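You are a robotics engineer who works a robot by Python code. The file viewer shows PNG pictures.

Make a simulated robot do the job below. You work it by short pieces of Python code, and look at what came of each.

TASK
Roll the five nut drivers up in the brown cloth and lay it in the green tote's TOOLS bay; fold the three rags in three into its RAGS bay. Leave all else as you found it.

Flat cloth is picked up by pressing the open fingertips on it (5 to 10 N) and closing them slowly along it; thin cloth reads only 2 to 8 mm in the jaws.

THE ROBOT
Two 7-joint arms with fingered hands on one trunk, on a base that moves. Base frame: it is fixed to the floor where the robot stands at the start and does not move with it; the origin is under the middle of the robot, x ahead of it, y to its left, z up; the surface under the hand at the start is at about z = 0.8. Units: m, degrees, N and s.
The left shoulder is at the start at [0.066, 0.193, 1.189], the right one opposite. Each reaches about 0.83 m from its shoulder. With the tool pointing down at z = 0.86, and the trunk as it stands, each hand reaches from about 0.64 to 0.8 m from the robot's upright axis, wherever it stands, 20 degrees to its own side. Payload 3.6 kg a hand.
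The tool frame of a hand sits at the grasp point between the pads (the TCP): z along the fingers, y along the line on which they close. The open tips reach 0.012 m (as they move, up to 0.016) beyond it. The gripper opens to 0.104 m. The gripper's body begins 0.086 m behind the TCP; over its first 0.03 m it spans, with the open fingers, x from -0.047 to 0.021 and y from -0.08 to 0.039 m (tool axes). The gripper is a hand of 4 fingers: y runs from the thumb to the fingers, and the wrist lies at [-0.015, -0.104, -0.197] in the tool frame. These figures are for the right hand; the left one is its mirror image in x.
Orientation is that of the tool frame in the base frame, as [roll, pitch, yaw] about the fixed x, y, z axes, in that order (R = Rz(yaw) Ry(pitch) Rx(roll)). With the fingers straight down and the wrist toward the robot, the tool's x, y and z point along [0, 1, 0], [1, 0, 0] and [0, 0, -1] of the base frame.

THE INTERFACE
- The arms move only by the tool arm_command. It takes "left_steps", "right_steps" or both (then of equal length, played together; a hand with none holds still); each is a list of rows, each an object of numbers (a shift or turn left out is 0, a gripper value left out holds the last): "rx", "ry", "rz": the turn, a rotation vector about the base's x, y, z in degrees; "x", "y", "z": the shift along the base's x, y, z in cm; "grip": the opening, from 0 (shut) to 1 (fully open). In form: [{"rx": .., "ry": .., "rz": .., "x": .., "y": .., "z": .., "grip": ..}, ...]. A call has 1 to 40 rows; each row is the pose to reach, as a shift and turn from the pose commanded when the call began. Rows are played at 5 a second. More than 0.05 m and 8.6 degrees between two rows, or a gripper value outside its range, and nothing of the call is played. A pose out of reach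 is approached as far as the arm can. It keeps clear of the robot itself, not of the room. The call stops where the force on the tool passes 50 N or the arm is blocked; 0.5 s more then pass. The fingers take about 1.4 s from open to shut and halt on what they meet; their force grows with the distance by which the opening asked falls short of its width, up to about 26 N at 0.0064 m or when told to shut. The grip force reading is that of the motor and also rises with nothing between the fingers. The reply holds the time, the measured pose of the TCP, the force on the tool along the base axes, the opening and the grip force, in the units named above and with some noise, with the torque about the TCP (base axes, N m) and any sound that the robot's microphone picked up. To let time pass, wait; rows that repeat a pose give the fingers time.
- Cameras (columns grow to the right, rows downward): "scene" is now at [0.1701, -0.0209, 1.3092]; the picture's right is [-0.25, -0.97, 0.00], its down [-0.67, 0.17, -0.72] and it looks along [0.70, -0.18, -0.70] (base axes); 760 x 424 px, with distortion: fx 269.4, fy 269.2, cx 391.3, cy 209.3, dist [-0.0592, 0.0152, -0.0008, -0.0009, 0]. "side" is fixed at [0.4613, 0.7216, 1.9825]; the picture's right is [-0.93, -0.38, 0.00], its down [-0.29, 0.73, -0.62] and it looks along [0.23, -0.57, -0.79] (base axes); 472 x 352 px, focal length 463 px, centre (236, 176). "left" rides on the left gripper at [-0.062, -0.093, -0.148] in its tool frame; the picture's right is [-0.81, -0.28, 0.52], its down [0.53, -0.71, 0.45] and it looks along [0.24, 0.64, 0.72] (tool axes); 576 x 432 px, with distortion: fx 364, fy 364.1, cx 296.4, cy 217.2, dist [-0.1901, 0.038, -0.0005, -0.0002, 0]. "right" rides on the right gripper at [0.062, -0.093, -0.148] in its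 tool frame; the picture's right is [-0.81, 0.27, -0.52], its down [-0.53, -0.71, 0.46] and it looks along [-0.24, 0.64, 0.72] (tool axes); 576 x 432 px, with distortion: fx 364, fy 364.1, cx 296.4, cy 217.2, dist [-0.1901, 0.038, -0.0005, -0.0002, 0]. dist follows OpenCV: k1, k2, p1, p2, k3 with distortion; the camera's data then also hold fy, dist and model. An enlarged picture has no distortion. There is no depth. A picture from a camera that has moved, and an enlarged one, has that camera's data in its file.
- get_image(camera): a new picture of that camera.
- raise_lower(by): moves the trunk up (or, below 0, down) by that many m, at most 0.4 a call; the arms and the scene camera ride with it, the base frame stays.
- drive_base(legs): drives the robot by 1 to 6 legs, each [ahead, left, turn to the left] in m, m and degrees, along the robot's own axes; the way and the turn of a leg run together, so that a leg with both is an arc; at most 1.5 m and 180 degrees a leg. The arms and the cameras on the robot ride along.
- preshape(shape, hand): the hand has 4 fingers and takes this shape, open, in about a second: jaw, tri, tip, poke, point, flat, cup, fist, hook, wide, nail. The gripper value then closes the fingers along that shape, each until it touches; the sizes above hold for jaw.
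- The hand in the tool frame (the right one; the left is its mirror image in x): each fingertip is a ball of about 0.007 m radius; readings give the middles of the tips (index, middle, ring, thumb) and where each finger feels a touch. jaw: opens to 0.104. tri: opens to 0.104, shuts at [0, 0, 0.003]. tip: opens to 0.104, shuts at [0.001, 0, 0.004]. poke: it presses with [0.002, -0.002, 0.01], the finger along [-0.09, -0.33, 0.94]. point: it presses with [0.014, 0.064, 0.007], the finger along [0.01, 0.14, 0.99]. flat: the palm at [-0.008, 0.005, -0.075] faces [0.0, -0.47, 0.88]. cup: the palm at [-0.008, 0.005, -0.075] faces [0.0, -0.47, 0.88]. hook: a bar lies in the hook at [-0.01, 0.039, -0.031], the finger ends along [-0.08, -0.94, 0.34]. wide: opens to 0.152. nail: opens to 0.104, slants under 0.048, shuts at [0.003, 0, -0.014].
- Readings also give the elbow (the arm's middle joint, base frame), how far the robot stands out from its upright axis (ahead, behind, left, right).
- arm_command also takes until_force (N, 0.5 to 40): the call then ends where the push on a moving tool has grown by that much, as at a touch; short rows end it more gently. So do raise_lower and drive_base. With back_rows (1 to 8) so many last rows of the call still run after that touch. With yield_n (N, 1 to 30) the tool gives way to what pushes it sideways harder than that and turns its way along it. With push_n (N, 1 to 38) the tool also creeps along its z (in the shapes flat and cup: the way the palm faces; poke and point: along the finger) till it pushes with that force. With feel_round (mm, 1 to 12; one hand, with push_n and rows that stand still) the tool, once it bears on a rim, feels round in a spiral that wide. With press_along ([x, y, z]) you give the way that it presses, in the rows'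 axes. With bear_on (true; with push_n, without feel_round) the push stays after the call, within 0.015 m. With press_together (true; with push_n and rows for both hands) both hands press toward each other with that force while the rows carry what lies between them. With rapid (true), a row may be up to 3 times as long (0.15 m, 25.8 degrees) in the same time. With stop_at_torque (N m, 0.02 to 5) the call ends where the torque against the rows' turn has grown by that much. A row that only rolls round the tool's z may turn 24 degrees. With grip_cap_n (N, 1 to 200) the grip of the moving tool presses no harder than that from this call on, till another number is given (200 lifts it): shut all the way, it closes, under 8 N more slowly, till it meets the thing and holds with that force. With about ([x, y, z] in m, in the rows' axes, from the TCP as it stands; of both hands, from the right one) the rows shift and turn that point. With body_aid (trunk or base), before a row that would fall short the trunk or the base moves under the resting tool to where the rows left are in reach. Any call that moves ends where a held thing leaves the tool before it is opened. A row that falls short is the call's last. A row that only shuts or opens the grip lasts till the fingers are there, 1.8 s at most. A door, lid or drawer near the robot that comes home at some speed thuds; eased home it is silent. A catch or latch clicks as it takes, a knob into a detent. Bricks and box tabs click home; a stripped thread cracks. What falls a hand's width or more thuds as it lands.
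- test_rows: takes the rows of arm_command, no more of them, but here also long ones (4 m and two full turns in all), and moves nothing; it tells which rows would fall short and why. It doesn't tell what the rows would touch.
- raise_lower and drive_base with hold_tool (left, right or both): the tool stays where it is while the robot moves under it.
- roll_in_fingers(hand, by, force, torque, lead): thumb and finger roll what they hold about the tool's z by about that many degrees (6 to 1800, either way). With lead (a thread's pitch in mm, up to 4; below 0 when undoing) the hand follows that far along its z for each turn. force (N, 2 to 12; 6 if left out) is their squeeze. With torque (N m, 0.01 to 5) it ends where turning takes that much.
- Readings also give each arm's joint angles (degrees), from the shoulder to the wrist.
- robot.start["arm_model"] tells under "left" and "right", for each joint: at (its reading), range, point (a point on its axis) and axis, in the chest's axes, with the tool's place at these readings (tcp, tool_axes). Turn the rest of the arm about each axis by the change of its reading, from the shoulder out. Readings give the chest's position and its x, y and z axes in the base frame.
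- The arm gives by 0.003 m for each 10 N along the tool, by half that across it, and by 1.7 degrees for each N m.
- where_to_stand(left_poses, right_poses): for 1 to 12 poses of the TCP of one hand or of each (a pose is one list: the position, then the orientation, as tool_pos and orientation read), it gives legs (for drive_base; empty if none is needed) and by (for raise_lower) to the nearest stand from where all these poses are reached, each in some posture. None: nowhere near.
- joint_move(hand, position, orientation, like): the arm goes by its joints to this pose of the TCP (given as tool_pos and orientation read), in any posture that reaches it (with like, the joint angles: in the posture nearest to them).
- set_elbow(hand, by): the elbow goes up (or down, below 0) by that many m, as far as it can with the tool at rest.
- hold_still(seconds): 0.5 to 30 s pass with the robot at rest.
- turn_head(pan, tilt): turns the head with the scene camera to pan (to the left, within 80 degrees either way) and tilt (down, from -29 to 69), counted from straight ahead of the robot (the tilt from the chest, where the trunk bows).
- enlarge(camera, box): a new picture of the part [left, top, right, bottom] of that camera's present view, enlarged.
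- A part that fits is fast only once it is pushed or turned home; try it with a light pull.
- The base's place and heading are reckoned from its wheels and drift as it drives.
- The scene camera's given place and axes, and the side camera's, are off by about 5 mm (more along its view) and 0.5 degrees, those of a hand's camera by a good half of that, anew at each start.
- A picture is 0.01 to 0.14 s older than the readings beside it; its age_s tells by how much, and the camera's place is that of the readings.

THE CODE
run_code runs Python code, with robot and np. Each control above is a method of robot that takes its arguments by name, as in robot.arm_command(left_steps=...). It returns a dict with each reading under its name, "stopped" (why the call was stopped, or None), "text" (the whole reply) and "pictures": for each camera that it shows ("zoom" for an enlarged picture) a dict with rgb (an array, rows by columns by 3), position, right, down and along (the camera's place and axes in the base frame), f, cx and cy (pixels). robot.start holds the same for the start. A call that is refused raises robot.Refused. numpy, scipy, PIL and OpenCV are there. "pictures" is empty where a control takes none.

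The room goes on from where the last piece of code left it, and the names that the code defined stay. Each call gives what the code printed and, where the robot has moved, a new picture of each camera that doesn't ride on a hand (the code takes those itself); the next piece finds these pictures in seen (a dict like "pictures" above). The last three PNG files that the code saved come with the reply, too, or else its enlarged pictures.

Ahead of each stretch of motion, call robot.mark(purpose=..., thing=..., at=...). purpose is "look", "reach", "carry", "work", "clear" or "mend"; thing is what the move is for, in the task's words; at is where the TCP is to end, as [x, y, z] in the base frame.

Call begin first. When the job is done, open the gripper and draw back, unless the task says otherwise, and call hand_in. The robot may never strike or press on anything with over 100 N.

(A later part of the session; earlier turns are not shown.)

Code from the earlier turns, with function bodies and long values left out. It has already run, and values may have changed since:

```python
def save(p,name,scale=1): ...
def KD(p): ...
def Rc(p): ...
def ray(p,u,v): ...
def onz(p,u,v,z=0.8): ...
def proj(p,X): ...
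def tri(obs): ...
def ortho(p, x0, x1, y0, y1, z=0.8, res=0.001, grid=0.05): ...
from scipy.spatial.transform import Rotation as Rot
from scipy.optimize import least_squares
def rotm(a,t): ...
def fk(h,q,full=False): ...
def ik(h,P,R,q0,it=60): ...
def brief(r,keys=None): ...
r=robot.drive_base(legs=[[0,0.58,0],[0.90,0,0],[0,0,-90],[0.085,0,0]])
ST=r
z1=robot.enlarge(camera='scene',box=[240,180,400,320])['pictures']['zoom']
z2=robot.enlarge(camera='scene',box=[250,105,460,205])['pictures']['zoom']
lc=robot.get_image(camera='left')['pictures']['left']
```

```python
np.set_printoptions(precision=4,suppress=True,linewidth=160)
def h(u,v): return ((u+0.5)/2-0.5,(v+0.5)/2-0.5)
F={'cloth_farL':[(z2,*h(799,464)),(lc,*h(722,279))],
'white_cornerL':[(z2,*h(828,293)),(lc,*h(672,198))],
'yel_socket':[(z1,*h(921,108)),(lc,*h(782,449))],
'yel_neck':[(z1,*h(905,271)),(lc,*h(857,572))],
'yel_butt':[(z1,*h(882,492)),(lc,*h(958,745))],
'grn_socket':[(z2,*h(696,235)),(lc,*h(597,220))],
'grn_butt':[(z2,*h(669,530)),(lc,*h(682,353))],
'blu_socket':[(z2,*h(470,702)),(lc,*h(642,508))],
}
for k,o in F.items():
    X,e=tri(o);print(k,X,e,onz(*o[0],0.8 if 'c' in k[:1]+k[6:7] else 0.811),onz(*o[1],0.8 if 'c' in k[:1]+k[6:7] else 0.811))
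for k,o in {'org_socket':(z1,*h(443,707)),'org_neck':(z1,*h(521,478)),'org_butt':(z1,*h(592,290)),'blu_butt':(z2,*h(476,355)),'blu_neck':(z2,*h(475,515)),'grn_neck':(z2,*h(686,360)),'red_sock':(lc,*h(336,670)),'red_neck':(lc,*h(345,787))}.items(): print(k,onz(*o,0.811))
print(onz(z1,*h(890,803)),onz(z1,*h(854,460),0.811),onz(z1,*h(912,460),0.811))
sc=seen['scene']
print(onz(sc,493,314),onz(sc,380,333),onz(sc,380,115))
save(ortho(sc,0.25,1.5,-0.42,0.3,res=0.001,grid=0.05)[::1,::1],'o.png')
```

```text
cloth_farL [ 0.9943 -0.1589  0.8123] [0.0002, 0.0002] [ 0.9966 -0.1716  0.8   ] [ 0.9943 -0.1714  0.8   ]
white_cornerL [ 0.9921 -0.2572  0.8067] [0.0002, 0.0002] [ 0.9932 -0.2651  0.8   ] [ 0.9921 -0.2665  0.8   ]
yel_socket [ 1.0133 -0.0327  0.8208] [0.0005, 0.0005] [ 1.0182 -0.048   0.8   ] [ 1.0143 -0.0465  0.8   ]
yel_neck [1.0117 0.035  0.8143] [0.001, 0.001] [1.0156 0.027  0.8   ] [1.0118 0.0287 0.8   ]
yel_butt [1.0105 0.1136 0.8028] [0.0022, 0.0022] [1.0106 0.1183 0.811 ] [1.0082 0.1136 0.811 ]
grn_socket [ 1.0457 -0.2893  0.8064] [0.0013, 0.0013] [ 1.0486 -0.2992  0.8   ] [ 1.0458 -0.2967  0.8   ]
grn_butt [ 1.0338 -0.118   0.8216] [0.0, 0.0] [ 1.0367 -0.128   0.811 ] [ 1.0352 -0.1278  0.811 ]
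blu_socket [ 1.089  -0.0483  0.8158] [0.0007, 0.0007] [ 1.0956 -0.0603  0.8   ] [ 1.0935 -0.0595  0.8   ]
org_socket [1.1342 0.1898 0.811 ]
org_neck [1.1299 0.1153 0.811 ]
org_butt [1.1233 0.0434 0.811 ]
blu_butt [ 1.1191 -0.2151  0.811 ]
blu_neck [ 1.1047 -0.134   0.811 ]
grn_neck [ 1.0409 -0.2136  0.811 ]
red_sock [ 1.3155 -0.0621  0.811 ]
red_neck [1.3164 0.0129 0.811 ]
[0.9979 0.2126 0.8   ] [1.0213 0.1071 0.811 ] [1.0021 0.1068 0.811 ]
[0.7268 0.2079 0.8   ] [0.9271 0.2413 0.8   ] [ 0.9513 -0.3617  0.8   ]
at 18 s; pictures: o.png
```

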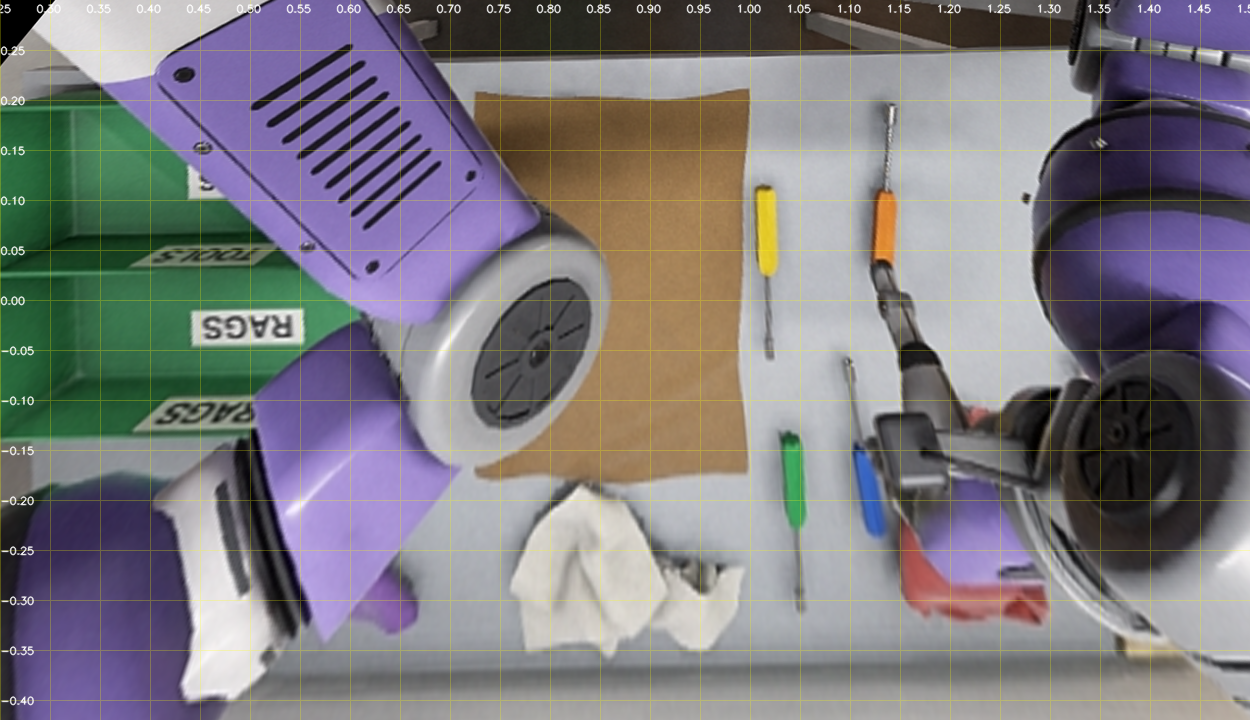

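```python
def upd(r):
    global ST
    ST=dict(ST,**{k:v for k,v in r.items() if k!='pictures'}); return r
def pose(hd): return np.array(ST[hd+'_tool_pos'],float),Rot.from_euler('xyz',ST[hd+'_orientation'],degrees=True).as_matrix()
def ori(yaw=0,fwd=0,side=0):
    # tool down, y ahead (-Y); fwd: fingers lean along tool y; side: fingers lean along tool x; then yaw about Z
    R=rotm([1,0,0],np.pi)
    R=R@rotm([1,0,0],-np.radians(fwd))@rotm([0,1,0],np.radians(side))
    return rotm([0,0,1],np.radians(yaw))@R
def eul(R): return [float(a) for a in Rot.from_matrix(R).as_euler('xyz',degrees=True)]
def chest(): return np.array(ST['chest position']),np.array(ST['chest axes']).T
QN={'left':[30,40,-20,100,20,-70,20],'right':[30,40,20,100,-20,-70,-20]}
def ikw(hd,P,R,q0=None,dbase=(0,0,0)):
    cp,cr=chest();cp=cp+np.array(dbase)
    q,e=ik(hd,cr.T@(np.array(P)-cp),cr.T@R,q0 if q0 is not None else QN[hd])
    el=cr@fk(hd,q,True)[2][3]+cp
    return np.round(q),round(e,4),np.round(el,3)
GR={'left':1.0,'right':1.0}
def plan(hd,wps,step=0.035,astep=7.0,n=None,rad=0.04,ease=True):
    # wps: list of (pos,R,grip); None keeps the former. Rounded corners, eased ends.
    P,R=pose(hd);pts=[(P,R,GR[hd])]
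    for w in wps:
        w=tuple(w)+(None,)*(3-len(w));a=pts[-1]
        pts.append((a[0] if w[0] is None else np.array(w[0],float),a[1] if w[1] is None else w[1],a[2] if w[2] is None else w[2]))
    D=[];
    for a,b in zip(pts[:-1],pts[1:]):
        rv=Rot.from_matrix(b[1]@a[1].T).as_rotvec()
        m=max(2,int(np.ceil(20*max(np.linalg.norm(b[0]-a[0])/step,np.degrees(np.linalg.norm(rv))/astep,abs(b[2]-a[2])/0.25))))
        for i in range(m):
            t=i/m;D.append(np.r_[a[0]+(b[0]-a[0])*t,Rot.from_matrix(Rot.from_rotvec(rv*t).as_matrix()@a[1]@R.T).as_rotvec(),a[2]+(b[2]-a[2])*t])
    D.append(np.r_[pts[-1][0],Rot.from_matrix(pts[-1][1]@R.T).as_rotvec(),pts[-1][2]]);D=np.array(D)
    w=int(20*rad/step)//2*2+1
    if w>1:
        Dp=np.vstack([np.repeat(D[:1],w-1,0),D,np.repeat(D[-1:],w-1,0)])
        D=np.stack([np.convolve(Dp[:,k],np.ones(w)/w,'valid') for k in range(7)],1)
    if n is None: n=max(1,int(np.ceil((len(D)-1)/20)))
    idx=np.linspace(0,len(D)-1,n+1)[1:]
    out=np.stack([np.interp(idx,np.arange(len(D)),D[:,k]) for k in range(7)],1)
    return [dict(x=float((o[0]-P[0])*100),y=float((o[1]-P[1])*100),z=float((o[2]-P[2])*100),rx=float(np.degrees(o[3])),ry=float(np.degrees(o[4])),rz=float(np.degrees(o[5])),grip=float(np.clip(o[6],0,1))) for o in out]
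def mk(left=None,right=None,hold=0,**pk):
    W={k:v for k,v in (('left',left),('right',right)) if v is not None}
    n=pk.pop('n',None) or max(len(plan(k,v,**pk)) for k,v in W.items())
    S={k+'_steps':plan(k,v,n=n,**pk) for k,v in W.items()}
    for k in S: S[k]+= [dict(S[k][-1]) for _ in range(hold)]
    return S
def run(S,quiet=False,**kw):
    r=upd(robot.arm_command(**S,**kw))
    for k in S:
        if 'grip' in S[k][-1]: GR[k[:-6]]=S[k][-1]['grip']
    if not quiet:
        brief(r,tuple(k[:-6] for k in S))
        ex=[l for l in r['text'].split('\n') if not l.startswith(('left_','right_','time_s','trunk travel','robot x','stands','chest','head'))]
        if ex: print('  >>',ex)
    return r
def test(S): print(robot.test_rows(**S)['text'])
def img(c): return robot.get_image(camera=c)['pictures'][c]
def zoom(c,box): return robot.enlarge(camera=c,box=[int(b) for b in box])['pictures']['zoom']
for nm,P,R in [('yel',[1.011,0.073,0.815],ori(-90)),('red',[1.316,0.053,0.815],ori(-90)),('grn',[1.038,-0.17,0.815],ori(-90,0,15)),('blu',[1.11,-0.167,0.815],ori(-100,0,15)),
  ('placeA',[0.812,0.07,0.815],ori(0)),('placeA tilt',[0.812,0.07,0.83],ori(0,0,15)),('placeB',[0.90,0.07,0.83],ori(0)),('placeBtilt',[0.90,0.07,0.83],ori(0,0,15)),
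  ('edgeL',[0.96,0.19,0.812],ori(0)),('edgeL2',[0.96,0.19,0.812],ori(-45)),('edgeL3',[0.96,0.19,0.812],ori(-90)),('edgeL4',[0.96,0.19,0.812],ori(0,-20))]:
    print(nm,ikw('left',P,R))
    p0,R00=pose('left');d=(np.array(P)-p0)*100;rv=Rot.from_matrix(R@R00.T).as_rotvec(degrees=True)
    test(dict(left_steps=[dict(x=d[0],y=d[1],z=d[2],rx=rv[0],ry=rv[1],rz=rv[2])]))
print(ikw('right',[0.58,0.10,0.97],ori(20)))
P,R=pose('left');th=P+R@np.array(ST['left_fingertips'][3]);print(proj(z1,th)*2,proj(lc,[P+R@np.array(t) for t in ST['left_fingertips']])*2)
```

```text
yel (array([ 55.,  40., -40., 105.,  77., -76., -50.]), np.float64(0.0001), array([1.285, 0.29 , 0.979]))
every row is in reach
left fingertips at the last pose, as now bent (base frame): [[0.953, 0.08, 0.812], [0.952, 0.063, 0.811], [0.951, 0.046, 0.815], [1.07, 0.074, 0.813]]
red (array([ 57.,  57., -26.,  65.,  97., -92., -99.]), np.float64(0.0), array([1.354, 0.318, 1.046]))
every row is in reach
left fingertips at the last pose, as now bent (base frame): [[1.258, 0.06, 0.812], [1.257, 0.043, 0.811], [1.256, 0.026, 0.815], [1.375, 0.054, 0.813]]
grn (array([ 87.,  14., -42.,  34.,  80., -69., -96.]), np.float64(0.0), array([1.161, 0.152, 1.056]))
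every row is in reach
left fingertips at the last pose, as now bent (base frame): [[0.98, -0.164, 0.811], [0.979, -0.181, 0.814], [0.978, -0.196, 0.823], [1.097, -0.17, 0.813]]
blu (array([  93.,   16.,  -41.,   17.,   84.,  -79., -118.]), np.float64(0.015), array([1.169, 0.14 , 1.087]))
left hand would fall short: row 1 (row 1: the arm is stretched; short by 0.01 m and 4.0 degrees; the last pose is in reach with the trunk moved by -0.05 m; with body_aid the robot looks for a place from which the rows are in reach)
left fingertips at the last pose, as now bent (base frame): [[1.054, -0.151, 0.811], [1.05, -0.168, 0.814], [1.046, -0.182, 0.823], [1.168, -0.177, 0.813]]
placeA (array([ 42.,  -6., -52., 105., -20., -96.,  47.]), np.float64(0.0001), array([1.045, 0.326, 0.897]))
left hand would fall short: row 1 (row 1: the arm would meet the other arm; short by 0.174 m and 1.0 degrees; the last pose is in reach with the trunk moved by 0.05 m; with body_aid the robot looks for a place from which the rows are in reach)
left fingertips at the last pose, as now bent (base frame): [[0.806, 0.013, 0.812], [0.823, 0.012, 0.811], [0.84, 0.011, 0.815], [0.812, 0.13, 0.813]]
placeA tilt (array([  48.,  -12.,  -58.,   97.,  -27., -107.,   42.]), np.float64(0.0), array([1.013, 0.3  , 0.916]))
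left hand would fall short: row 1 (row 1: the arm would meet the other arm; short by 0.181 m and 9.0 degrees; the last pose is in reach with the trunk moved by 0.05 m; with body_aid the robot looks for a place from which the rows are in reach)
left fingertips at the last pose, as now bent (base frame): [[0.807, 0.013, 0.826], [0.824, 0.012, 0.829], [0.839, 0.011, 0.838], [0.812, 0.13, 0.828]]
placeB (array([ 40.,   6., -46., 120., -12., -98.,  42.]), np.float64(0.0), array([1.114, 0.334, 0.89 ]))
left hand would fall short: row 1 (row 1: the arm would meet the other arm; short by 0.09 m and 0.0 degrees; the last pose is in reach with the trunk moved by 0.05 m; with body_aid the robot looks for a place from which the rows are in reach)
left fingertips at the last pose, as now bent (base frame): [[0.894, 0.013, 0.827], [0.911, 0.012, 0.826], [0.928, 0.011, 0.83], [0.9, 0.13, 0.828]]
placeBtilt (array([  45.,    2.,  -53.,  113.,  -22., -107.,   38.]), np.float64(0.0), array([1.085, 0.311, 0.898]))
left hand would fall short: row 1 (row 1: the arm would meet the other arm; short by 0.114 m and 8.0 degrees; the last pose is in reach with the trunk moved by 0.05 m; with body_aid the robot looks for a place from which the rows are in reach)
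left fingertips at the last pose, as now bent (base frame): [[0.895, 0.013, 0.826], [0.912, 0.012, 0.829], [0.927, 0.011, 0.838], [0.9, 0.13, 0.828]]
edgeL (array([ 16.,  18., -46., 141., -22., -94.,  42.]), np.float64(0.0002), array([1.176, 0.464, 0.888]))
left hand would fall short: row 1 (row 1: joint 4 at its end (1 is at the shoulder); short by 0.154 m and 1.0 degrees; another posture of the arm reaches the last pose; with body_aid the robot looks for a place from which the rows are in reach)
left fingertips at the last pose, as now bent (base frame): [[0.954, 0.133, 0.809], [0.971, 0.132, 0.808], [0.988, 0.131, 0.812], [0.96, 0.25, 0.81]]
edgeL2 (array([ 23.,  35., -38., 141.,  21., -76.,  10.]), np.float64(0.0), array([1.264, 0.422, 0.923]))
left hand would fall short: row 1 (row 1: joint 4 at its end (1 is at the shoulder); short by 0.137 m and 28.0 degrees; another posture of the arm reaches the last pose; with body_aid the robot looks for a place from which the rows are in reach)
left fingertips at the last pose, as now bent (base frame): [[0.915, 0.154, 0.809], [0.926, 0.141, 0.808], [0.937, 0.128, 0.812], [1.002, 0.232, 0.81]]
edgeL3 (array([ 42.,  42., -44., 129.,  62., -73., -33.]), np.float64(0.0002), array([1.293, 0.345, 0.959]))
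every row is in reach
left fingertips at the last pose, as now bent (base frame): [[0.902, 0.197, 0.809], [0.901, 0.18, 0.808], [0.9, 0.163, 0.812], [1.019, 0.191, 0.81]]
edgeL4 (array([  31.,   16.,  -41.,  134.,    4., -115.,   44.]), np.float64(0.0), array([1.164, 0.383, 0.886]))
every row is in reach
left fingertips at the last pose, as now bent (base frame): [[0.954, 0.137, 0.79], [0.971, 0.137, 0.788], [0.988, 0.134, 0.792], [0.96, 0.247, 0.831]]
(array([  34.,   29.,   32.,  133.,   54., -114.,  -11.]), np.float64(0.0), array([0.548, 0.358, 0.93 ]))
[[589.2144 245.4044]] [[558.771  405.0694]
 [514.1271 431.2894]
 [463.2639 453.7401]
 [672.4701 800.3045]]
at 18 s; pictures: scene, side
```

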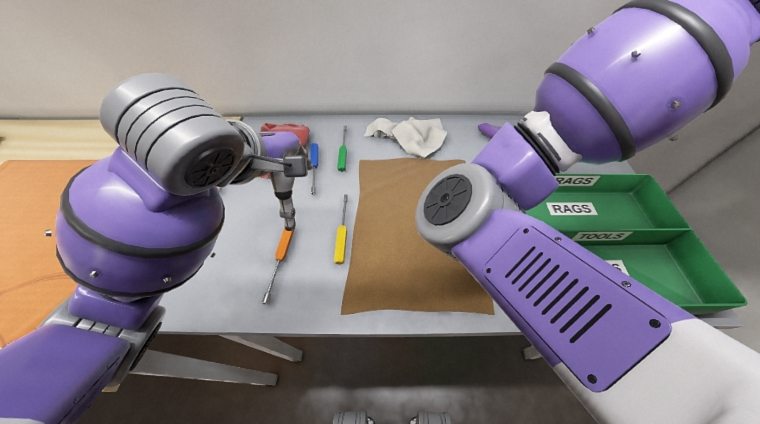

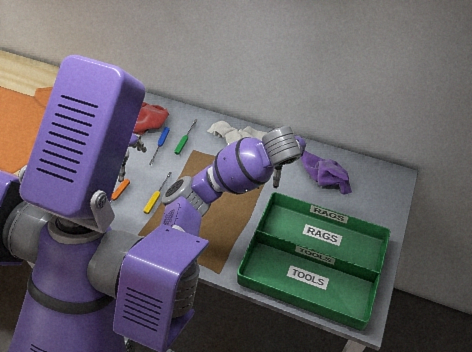

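```python
Pw=[0.55,0.0,0.98];Rw=ori(55,5)
q,e,el=ikw('right',Pw,Rw,[45,45,30,110,-30,-80,0]);print(q,e,el)
robot.mark(purpose='clear',thing='right arm out of the way of the brown cloth',at=Pw)
r=upd(robot.joint_move(hand='right',position=Pw,orientation=eul(Rw),like=[float(a) for a in q]));brief(r,('right',))
robot.mark(purpose='reach',thing='yellow nut driver',at=[1.011,0.073,0.815])
S=mk(left=[([1.011,0.073,0.865],ori(-89),0.45)])
test(S);r=run(S);print(r['left_fingertips'])
lc=img('left');save(lc,'a.png',2);rc=img('right');save(rc,'b.png',1)
z1=zoom('scene',[260,170,420,300]);save(z1,'c.png',2)
```

```text
[  55.   40.   16.   93.   73. -107.  -47.] 0.0 [0.509 0.281 0.996]
time_s=25.0; stopped=None; right_tool_pos=[0.5497, -0.0006, 0.9804]; right_orientation=[175.0, 0.3, 55.2]; right_wrist_force=[0.3, 0.2, 0.2]; right_gripper_width=0.1039; right_grip_force=0.0; right_joint angles=[52.7, 48.0, 9.4, 93.2, 81.1, -98.4, -45.2]; right_elbow=[0.479, 0.302, 1.0171]; robot x, y, heading=[0.9076, 0.4901, -89.2]; chest position=[0.9046, 0.4435, 1.1977]
every row is in reach
left fingertips at the last pose, as now bent (base frame): [[0.953, 0.078, 0.862], [0.952, 0.061, 0.861], [0.951, 0.044, 0.865], [1.07, 0.074, 0.863]]
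time_s=28.3; stopped=None; left_tool_pos=[1.0109, 0.073, 0.8651]; left_orientation=[-180.0, -0.2, -88.9]; left_wrist_force=[1.4, 0.7, 0.7]; left_gripper_width=0.0458; left_grip_force=0.1; left_joint angles=[57.8, 40.0, -36.5, 110.7, 78.3, -81.8, -43.9]; left_elbow=[1.287, 0.281, 0.988]; robot x, y, heading=[0.9076, 0.4901, -89.2]; chest position=[0.9047, 0.4435, 1.1979]
  >> ["left joints allow a turn about the tool's z of: [160.0, -150.0]"]
[[-0.006, 0.0307, 0.004], [0.0117, 0.03, 0.0038], [0.0266, 0.0314, 0.0001], [-0.0003, -0.0296, 0.0029]]
at 28 s; pictures: scene, side, a.png, b.png, c.png
```

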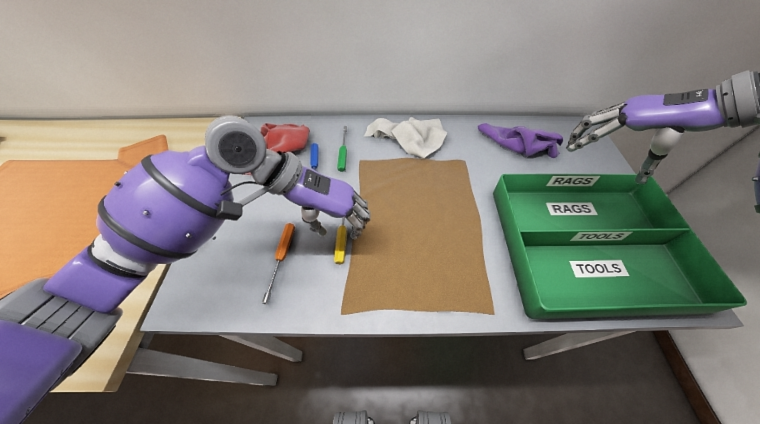

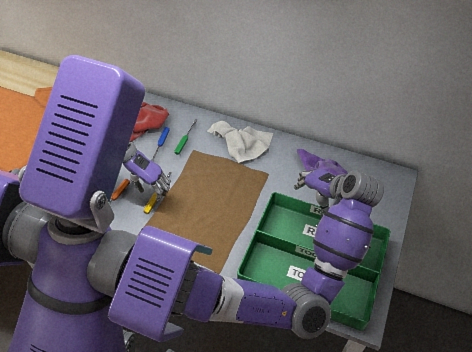

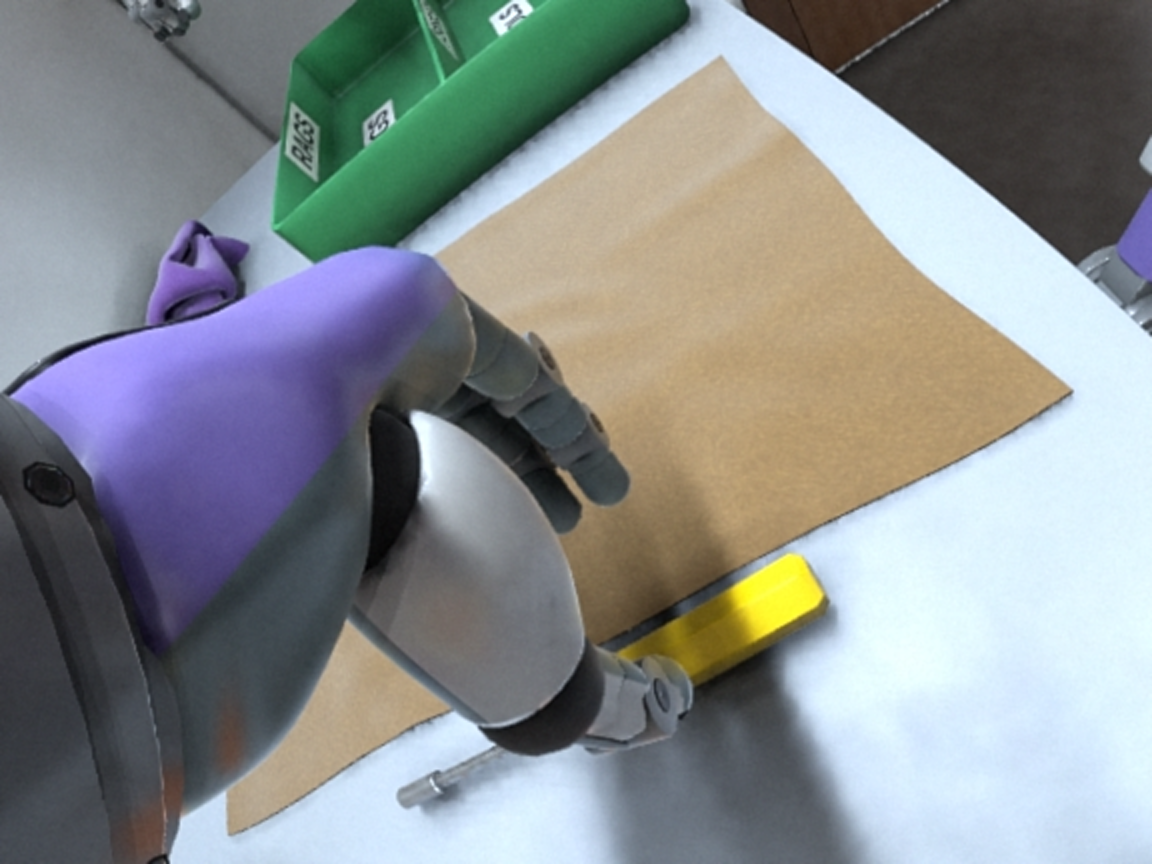

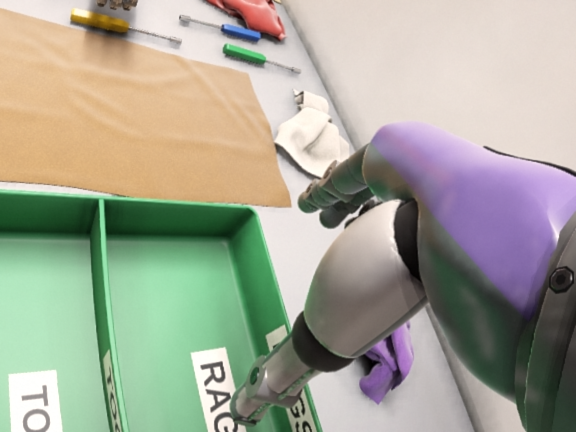

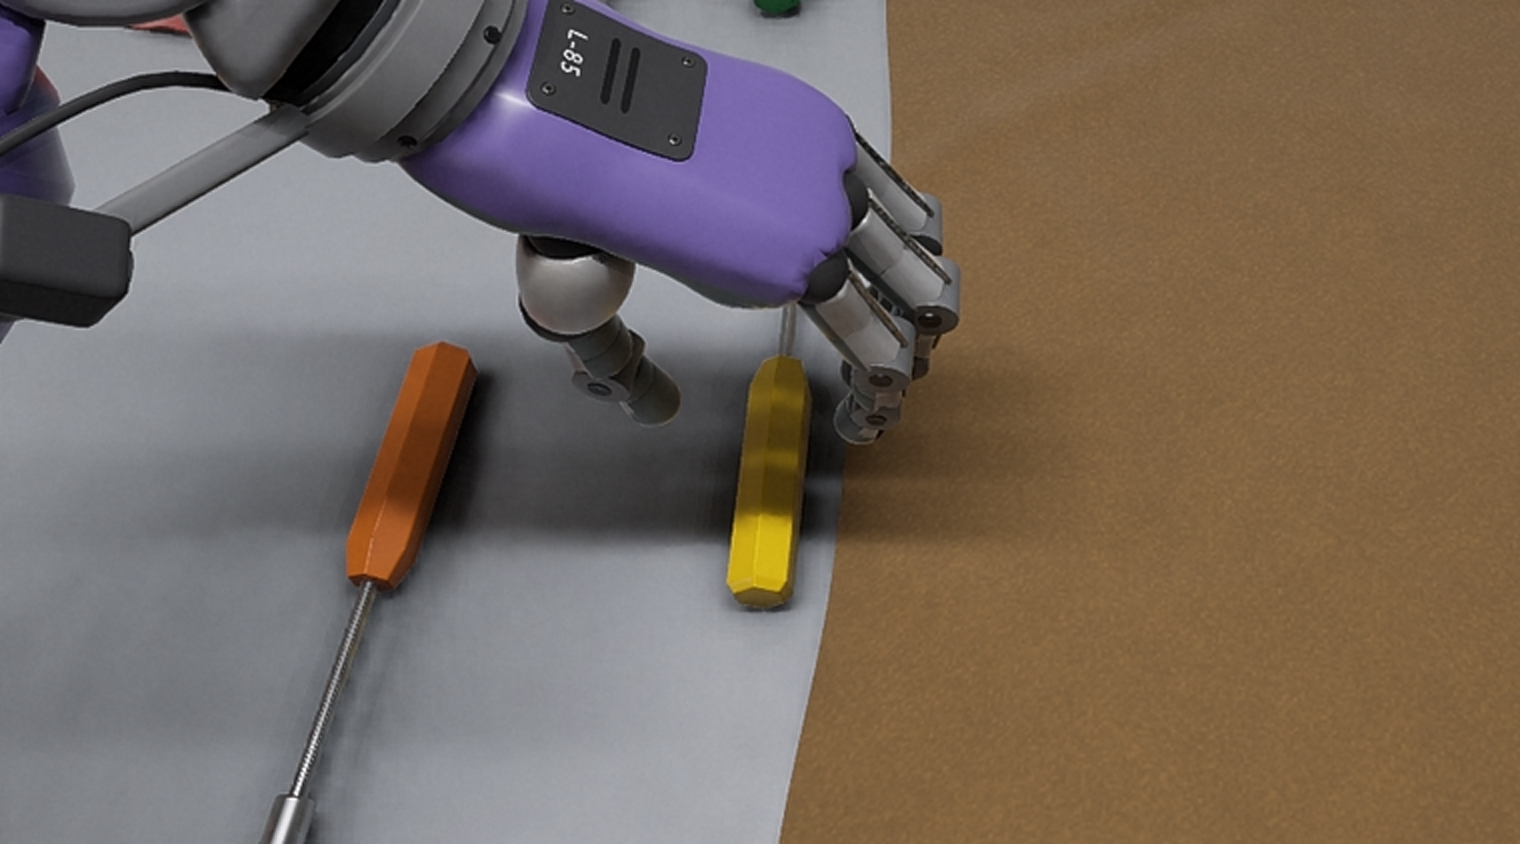

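```python
z3=zoom('scene',[320,145,520,325]);save(z3,'a.png',2)
z4=zoom('scene',[465,100,685,200]);save(z4,'b.png',2)
save(rc,'c.png',2)
def tips(hd):
    P,R=pose(hd);return np.array([P+R@np.array(t) for t in ST[hd+'_fingertips']])
print(proj(z1,tips('left'))*2,proj(lc,tips('left'))*2,proj(rc,tips('right'))*2,proj(z4,tips('right'))*2,sep='\n')
```

```text
[[854.6872 399.7798]
 [856.8129 347.6155]
 [863.8463 298.8078]
 [649.4714 381.4961]]
[[587.3094 474.9533]
 [537.1052 508.7233]
 [487.7559 525.9737]
 [635.4389 680.8376]]
[[621.7445 408.3545]
 [664.8103 438.3491]
 [716.6317 460.3621]
 [510.7195 801.909 ]]
[[ 697.3126  409.9113]
 [ 710.1746  376.0512]
 [ 732.5849  328.3641]
 [1172.358   608.6286]]
at 28 s; pictures: a.png, b.png, c.png
```

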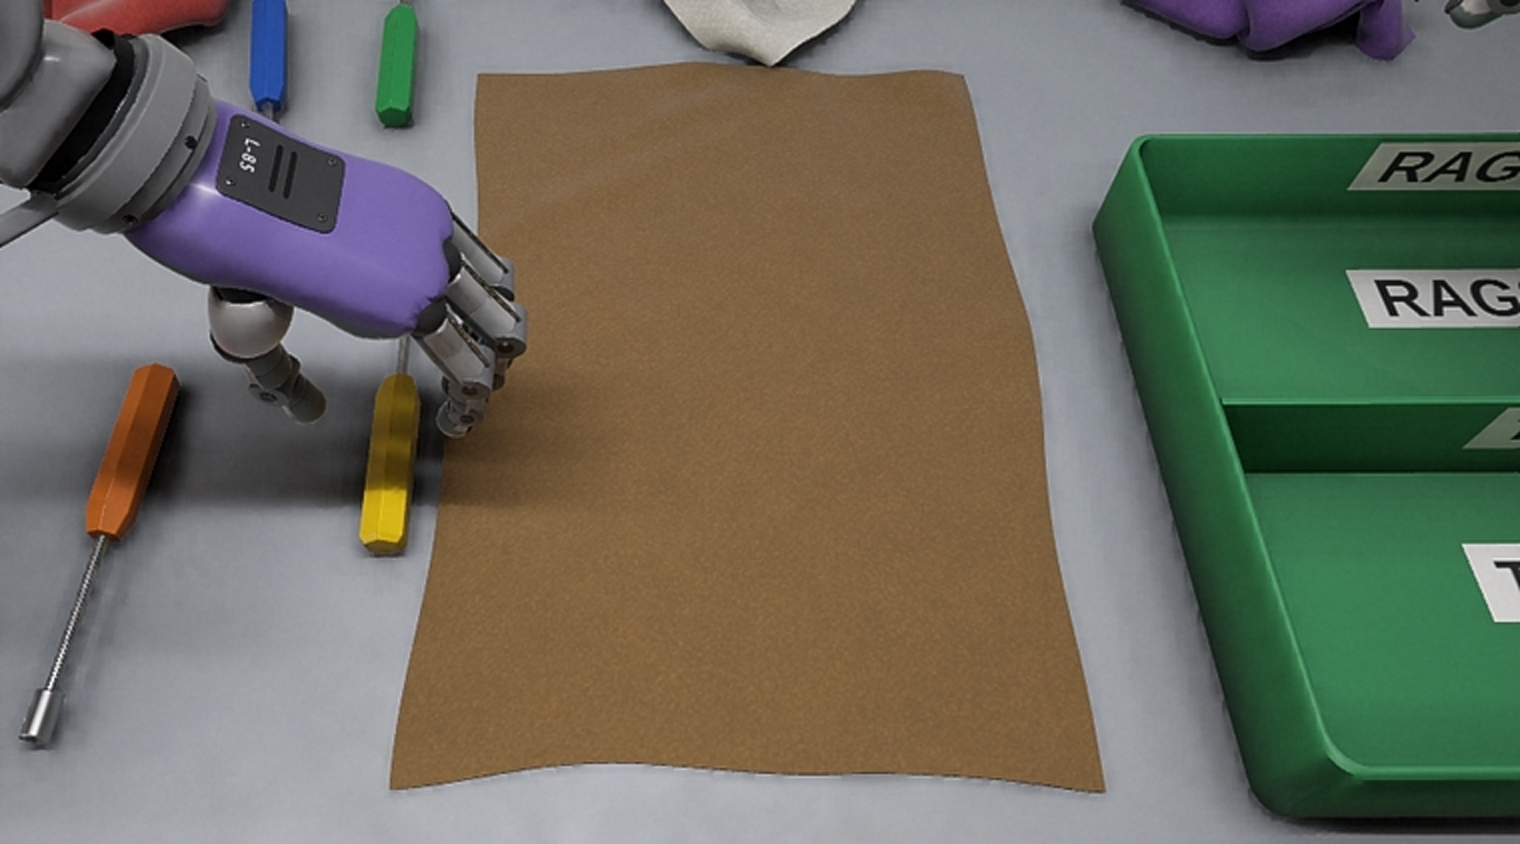

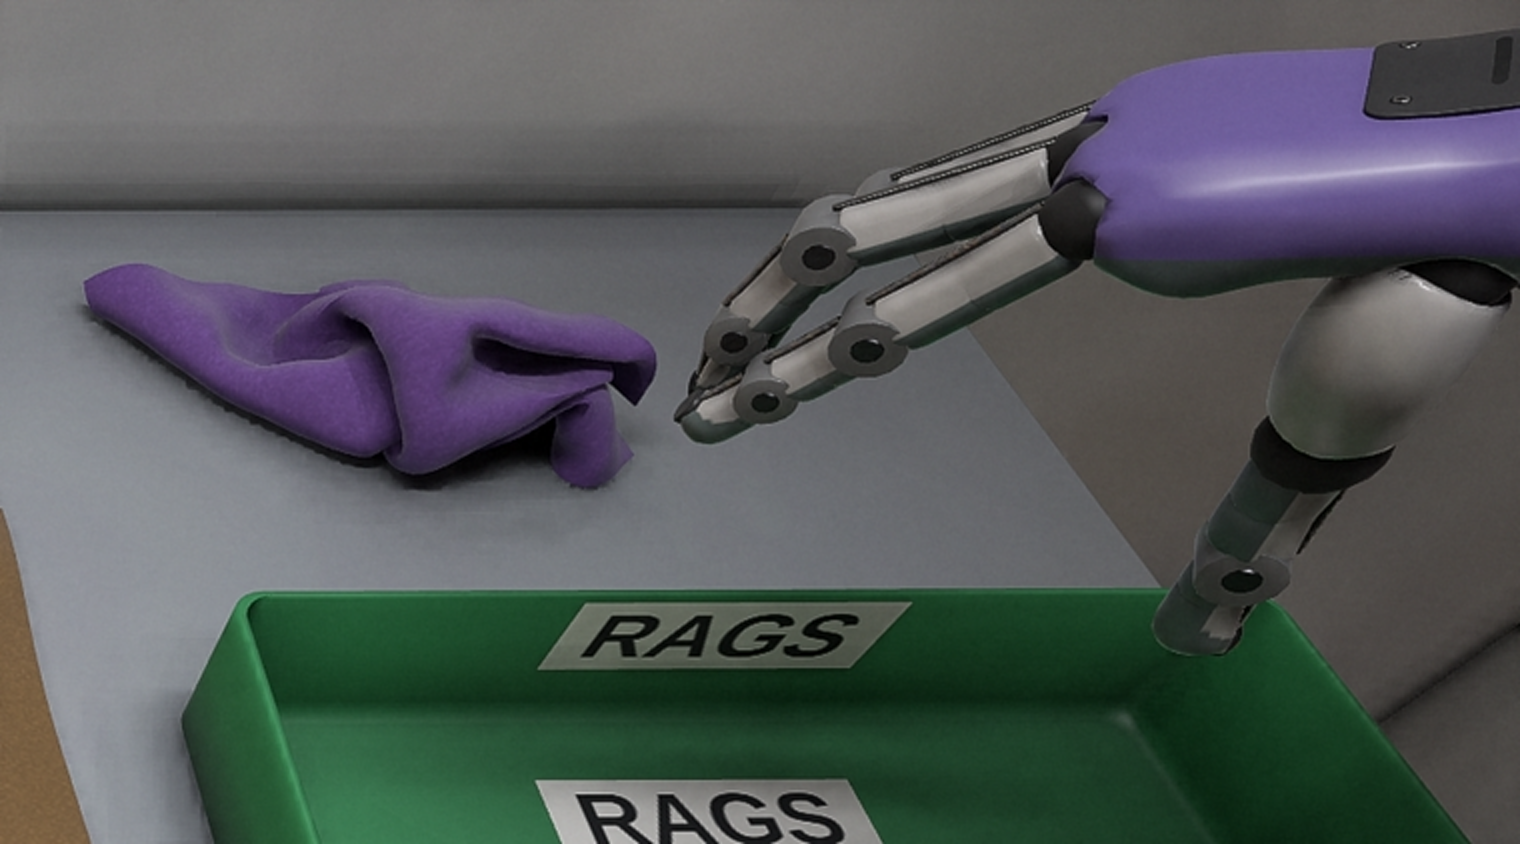

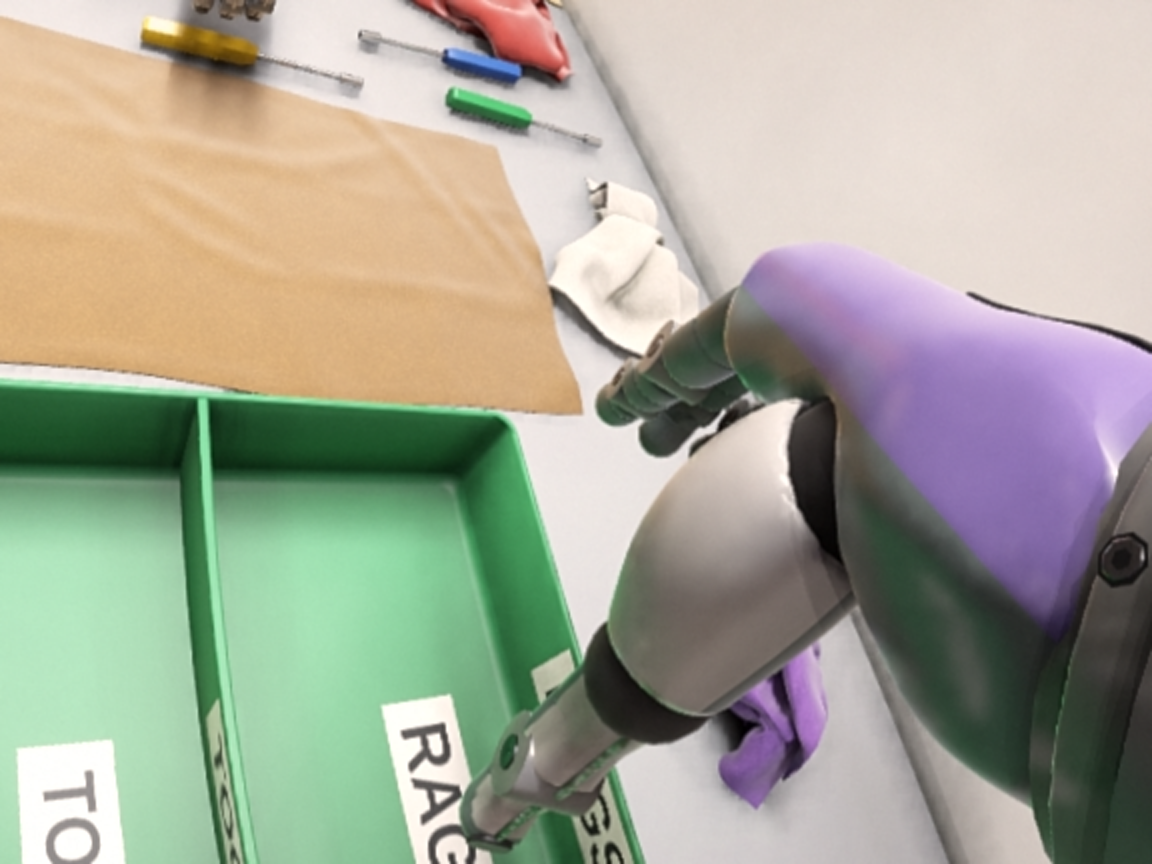

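```python
lc0=F['cloth_farL'][1][0];z2o=F['cloth_farL'][0][0];z1o=F['yel_socket'][0][0]
TL=tips('left');TR=tips('right')
P0=np.array([1.0609,0.0603,0.9637]);R0_=Rot.from_euler('xyz',[180,-0.1,1.0],degrees=True).as_matrix()
TL0=np.array([P0+R0_@np.array(t) for t in robot.start['left_fingertips']])
known=[('s',z1,h(655,400),TL[3]),('s',z1,h(857,420),TL[0]),('s',z4,h(706,418),TR[0]),('s',z4,h(1187,622),TR[3]),('s',z1o,h(592,268),TL0[3]),
 ('l',lc,h(603,480),TL[0]),('l',lc,h(555,507),TL[1]),('l',lc,h(662,686),TL[3]),('l',lc0,h(577,408),TL0[0]),('l',lc0,h(532,435),TL0[1]),('l',lc0,h(704,812),TL0[3]),
 ('r',rc,h(617,404),TR[0]),('r',rc,h(660,436),TR[1]),('r',rc,h(494,812),TR[3])]
feat={'fl':[('s',z3,h(478,73)),('l',lc0,h(722,279)),('l',lc,h(229,834)),('r',rc,h(497,148))],
 'fr':[('s',z3,h(964,75)),('l',lc0,h(1089,38)),('r',rc,h(582,414))],
 'nl':[('s',z3,h(390,789)),('l',lc,h(1072,392))],
 'nr':[('s',z3,h(1105,793)),('l',lc,h(721,56))],
 'ys':[('s',z1o,h(921,108)),('l',lc0,h(782,449)),('l',lc,h(420,790)),('r',rc,h(349,80))],
 'gs':[('s',z2o,h(696,235)),('l',lc0,h(597,220)),('r',rc,h(591,141))],
 'bs':[('s',z2o,h(470,680)),('l',lc0,h(634,494)),('r',rc,h(370,37))],
 'wc':[('s',z2o,h(828,293)),('l',lc0,h(672,198))]}
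CAL={'s':np.zeros(6),'l':np.zeros(6),'r':np.zeros(6)}
def corr(p,c):
    R=Rc(p);R2=R@Rot.from_rotvec(c[3:]).as_matrix();q=dict(p)
    q['position']=np.array(p['position'])+R@c[:3];q['right'],q['down'],q['along']=R2.T;return q
def angres(p,uv,X):
    d=X-p['position'];return np.cross(ray(p,*uv),d/np.linalg.norm(d)),np.linalg.norm(d)
names=list(feat)
def res(x,zt=None):
    C={'s':x[:6],'l':x[6:12],'r':x[12:18]};o=[]
    for k,sp,sa in (('s',0.005,0.009),('l',0.003,0.005),('r',0.003,0.005)): o+=list(C[k][:3]/sp)+list(C[k][3:]/sa)
    for k,p,uv,X in known:
        a,d=angres(corr(p,C[k]),uv,X);o+=list(a*d/0.0012)
    for i,nm in enumerate(names):
        X=x[19+3*i:22+3*i]
        for k,p,uv in feat[nm]:
            a,d=angres(corr(p,C[k]),uv,X);o+=list(a/0.003)
        if nm in('fl','fr','nl','nr'):o.append((X[2]-x[18])/0.001)
    return np.array(o)
x0=np.r_[np.zeros(18),0.8,np.concatenate([tri([(p,*uv) for k,p,uv in feat[n]])[0] for n in names])]
sol=least_squares(res,x0);x=sol.x
print(sol.cost,x[:18].reshape(3,6),x[18]);print(dict(zip(names,x[19:].reshape(-1,3))))
CAL={'s':x[:6],'l':x[6:12],'r':x[12:18]}
cs=lambda p:corr(p,CAL['s'])
for k,o in {'yel_butt':(z1,*h(762,597)),'yel_neck':(z1,*h(786,360)),'org_socket':(z1o,*h(443,707)),'org_neck':(z1o,*h(521,478)),'org_butt':(z1,*h(447,360)),'blu_butt':(z2o,*h(476,358)),'blu_neck':(z2o,*h(475,515)),'grn_neck':(z2o,*h(686,360)),'grn_butt':(z2o,*h(669,530))}.items(): print(k,onz(cs(o[0]),o[1],o[2],x[18]+0.01))
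for o in (h(336,670),h(345,787)):print('red',onz(corr(lc0,CAL['l']),*o,x[18]+0.01))
```

```text
10.68670057890722 [[-0.0001 -0.0046  0.0023  0.0002 -0.002   0.0034]
 [-0.0051 -0.      0.0014  0.0048  0.0009  0.0013]
 [ 0.0019  0.0008  0.0034  0.0014  0.0023  0.0009]] 0.8003928685109059
{'fl': array([ 0.9969, -0.1776,  0.8003]), 'fr': array([ 0.7257, -0.179 ,  0.8006]), 'nl': array([0.9995, 0.2066, 0.8003]), 'nr': array([0.7257, 0.2039, 0.8003]), 'ys': array([ 1.0173, -0.0454,  0.8103]), 'gs': array([ 1.0473, -0.2924,  0.8087]), 'bs': array([ 1.0962, -0.0694,  0.8084]), 'wc': array([ 0.9945, -0.2707,  0.8018])}
yel_butt [1.0121 0.1121 0.8104]
yel_neck [1.0147 0.0281 0.8104]
org_socket [1.1369 0.1836 0.8104]
org_neck [1.1325 0.1088 0.8104]
org_butt [1.1271 0.0295 0.8104]
blu_butt [ 1.1208 -0.2214  0.8104]
blu_neck [ 1.1068 -0.1415  0.8104]
grn_neck [ 1.0425 -0.2211  0.8104]
grn_butt [ 1.0384 -0.1351  0.8104]
red [ 1.3216 -0.0683  0.8104]
red [1.3225 0.0074 0.8104]
at 28 s; pictures: none, as the robot has not moved
```

```python
ZT=0.800
def grip(hands,g,**kw):
    if isinstance(hands,str):hands=[hands]
    return run({k+'_steps':[{'grip':g}] for k in hands},**kw)
robot.mark(purpose='reach',thing='yellow nut driver',at=[1.0134,0.070,0.8155])
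run(mk(left=[([1.0134,0.070,0.8155],ori(-88.2),0.36)],step=0.02,rad=0.02))
r=grip('left',0.0,grip_cap_n=12);print(r['left_fingertips'])
assert 0.012<r['left_gripper_width']<0.026
robot.mark(purpose='carry',thing='yellow nut driver',at=[0.812,-0.058,0.818])
run(mk(left=[([1.0134,0.070,0.87],None),([0.812,-0.058,0.87],ori(0)),([0.812,-0.058,0.826],None)]))
z1=zoom('scene',[330,140,490,240]);save(z1,'a.png',2);save(img('right'),'b.png',2)
```

```text
time_s=29.5; stopped=None; left_tool_pos=[1.0133, 0.0703, 0.815]; left_orientation=[180.0, 0.4, -88.5]; left_wrist_force=[1.1, 1.0, 0.8]; left_gripper_width=0.0379; left_grip_force=0.0; left_joint angles=[54.1, 38.7, -38.2, 104.9, 75.8, -77.4, -49.8]; left_elbow=[1.281, 0.293, 0.974]; robot x, y, heading=[0.9076, 0.4901, -89.2]; chest position=[0.9046, 0.4434, 1.1979]
  >> ["left joints allow a turn about the tool's z of: [160.0, -170.0]"]
time_s=31.0; stopped=None; left_tool_pos=[1.0135, 0.07, 0.8156]; left_orientation=[-180.0, 0.3, -88.5]; left_wrist_force=[1.2, 0.9, 1.1]; left_gripper_width=0.017; left_grip_force=11.8; left_joint angles=[54.1, 38.8, -38.2, 104.9, 75.8, -77.4, -49.8]; left_elbow=[1.281, 0.293, 0.974]; robot x, y, heading=[0.9076, 0.4901, -89.2]; chest position=[0.9047, 0.4435, 1.1979]
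  >> ["left joints allow a turn about the tool's z of: [160.0, -170.0]"]
[[-0.0059, 0.0138, 0.0041], [0.0108, 0.0131, 0.0035], [0.028, 0.0123, -0.0003], [-0.0011, -0.0195, 0.0026]]
time_s=34.9; stopped=None; left_tool_pos=[0.812, -0.0577, 0.8253]; left_orientation=[-179.9, -0.2, 0.1]; left_wrist_force=[0.0, 0.1, -0.5]; left_gripper_width=0.0151; left_grip_force=11.8; left_joint angles=[72.2, -0.8, -62.2, 80.0, 7.7, -84.6, 60.5]; left_elbow=[1.071, 0.195, 0.982]; robot x, y, heading=[0.9076, 0.4901, -89.2]; chest position=[0.9046, 0.4436, 1.1983]
  >> ["left joints allow a turn about the tool's z of: [110.0, -60.0]"]
at 35 s; pictures: scene, side, a.png, b.png
```

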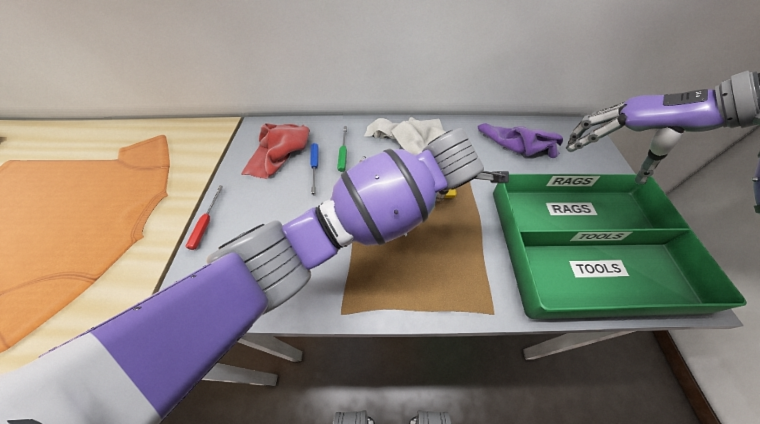

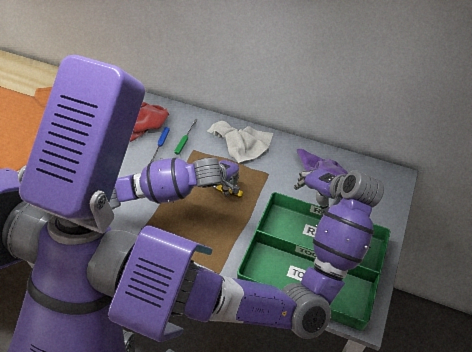

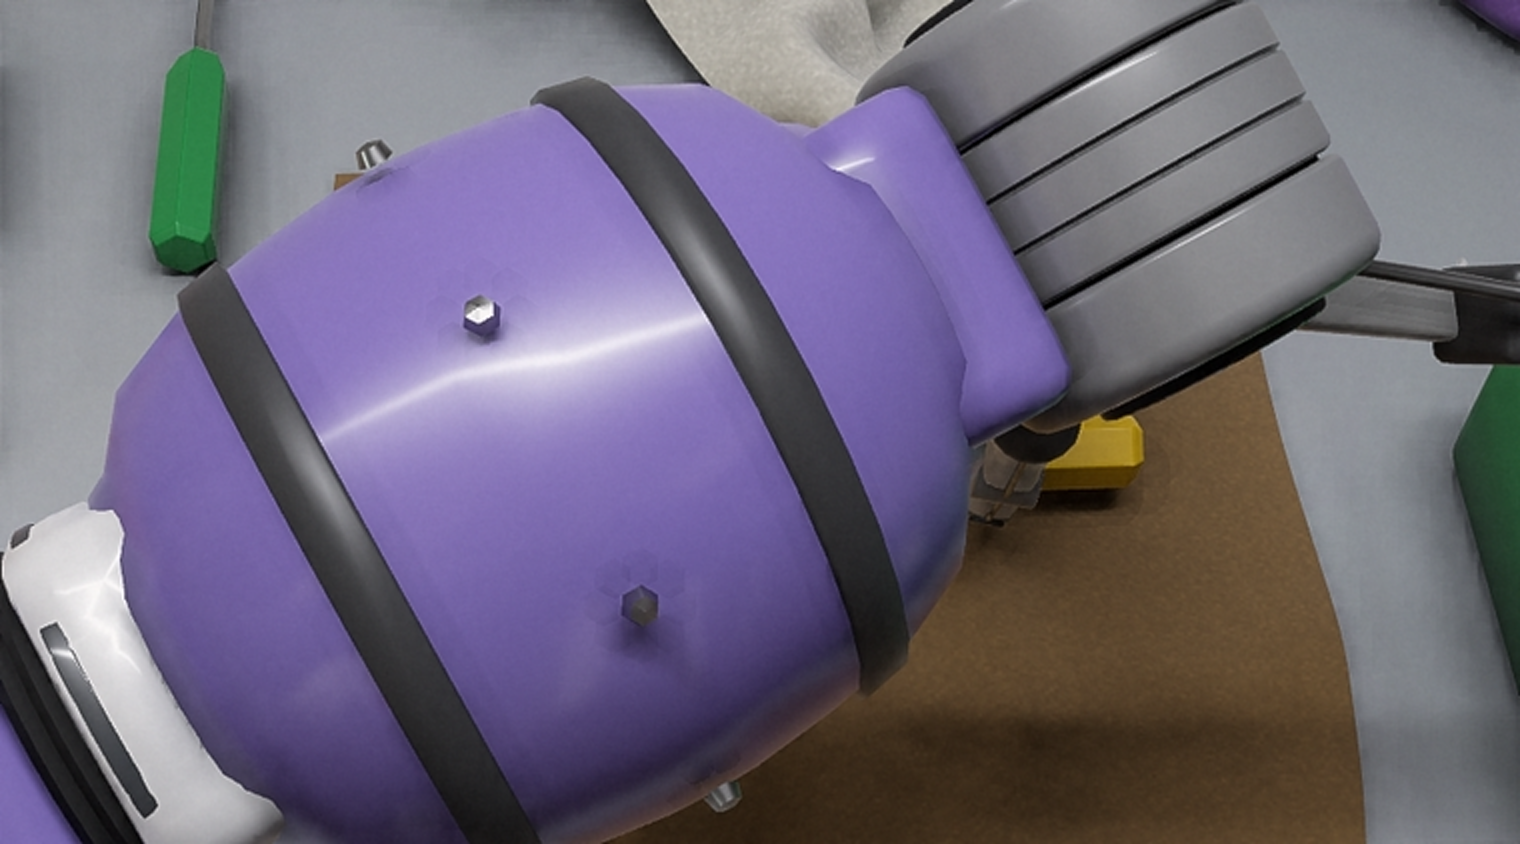

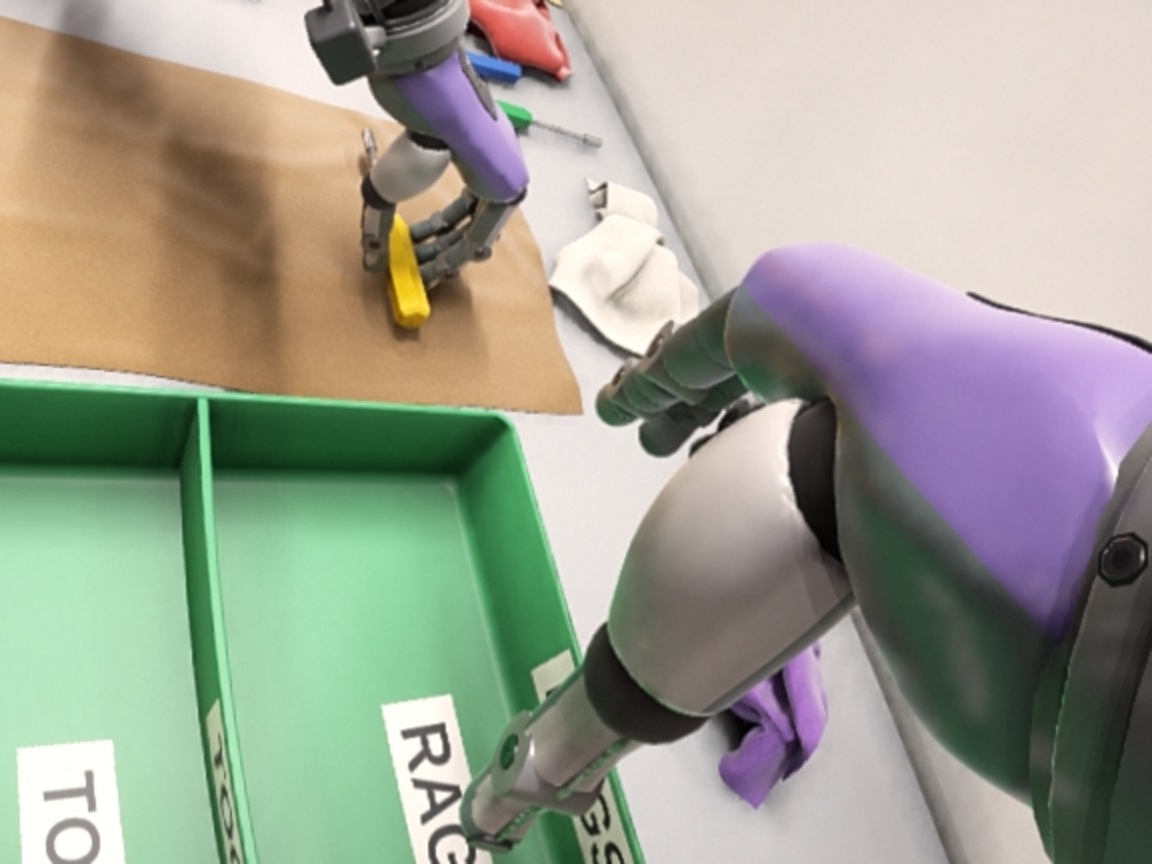

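```python
def cimg(c): return corr(img(c),CAL[c[0]]) if c!='side' else img(c)
def czoom(c,box): return corr(zoom(c,box),CAL[c[0]]) if c!='side' else zoom(c,box)
lc=cimg('left');rc=cimg('right');save(lc,'a.png',2)
zr=czoom('right',[130,40,290,180]);save(zr,'b.png',2)
print(ST['left_fingertips'])
print(tri([(rc,*h(411,318)),(cs(z1),*h(1135,452))]))
print(onz(rc,*h(368,140),0.82),onz(rc,*h(368,140),0.83),onz(rc,*h(368,140),0.84))
```

```text
[[-0.0051, 0.0129, 0.0037], [0.01, 0.0128, 0.0025], [0.0273, 0.0112, 0.0], [0.0002, -0.0175, 0.0036]]
(array([ 0.7696, -0.0559,  0.8196]), [0.0005, 0.0005])
[ 0.9294 -0.0477  0.82  ] [ 0.915  -0.0425  0.83  ] [ 0.9007 -0.0373  0.84  ]
at 35 s; pictures: a.png, b.png
```

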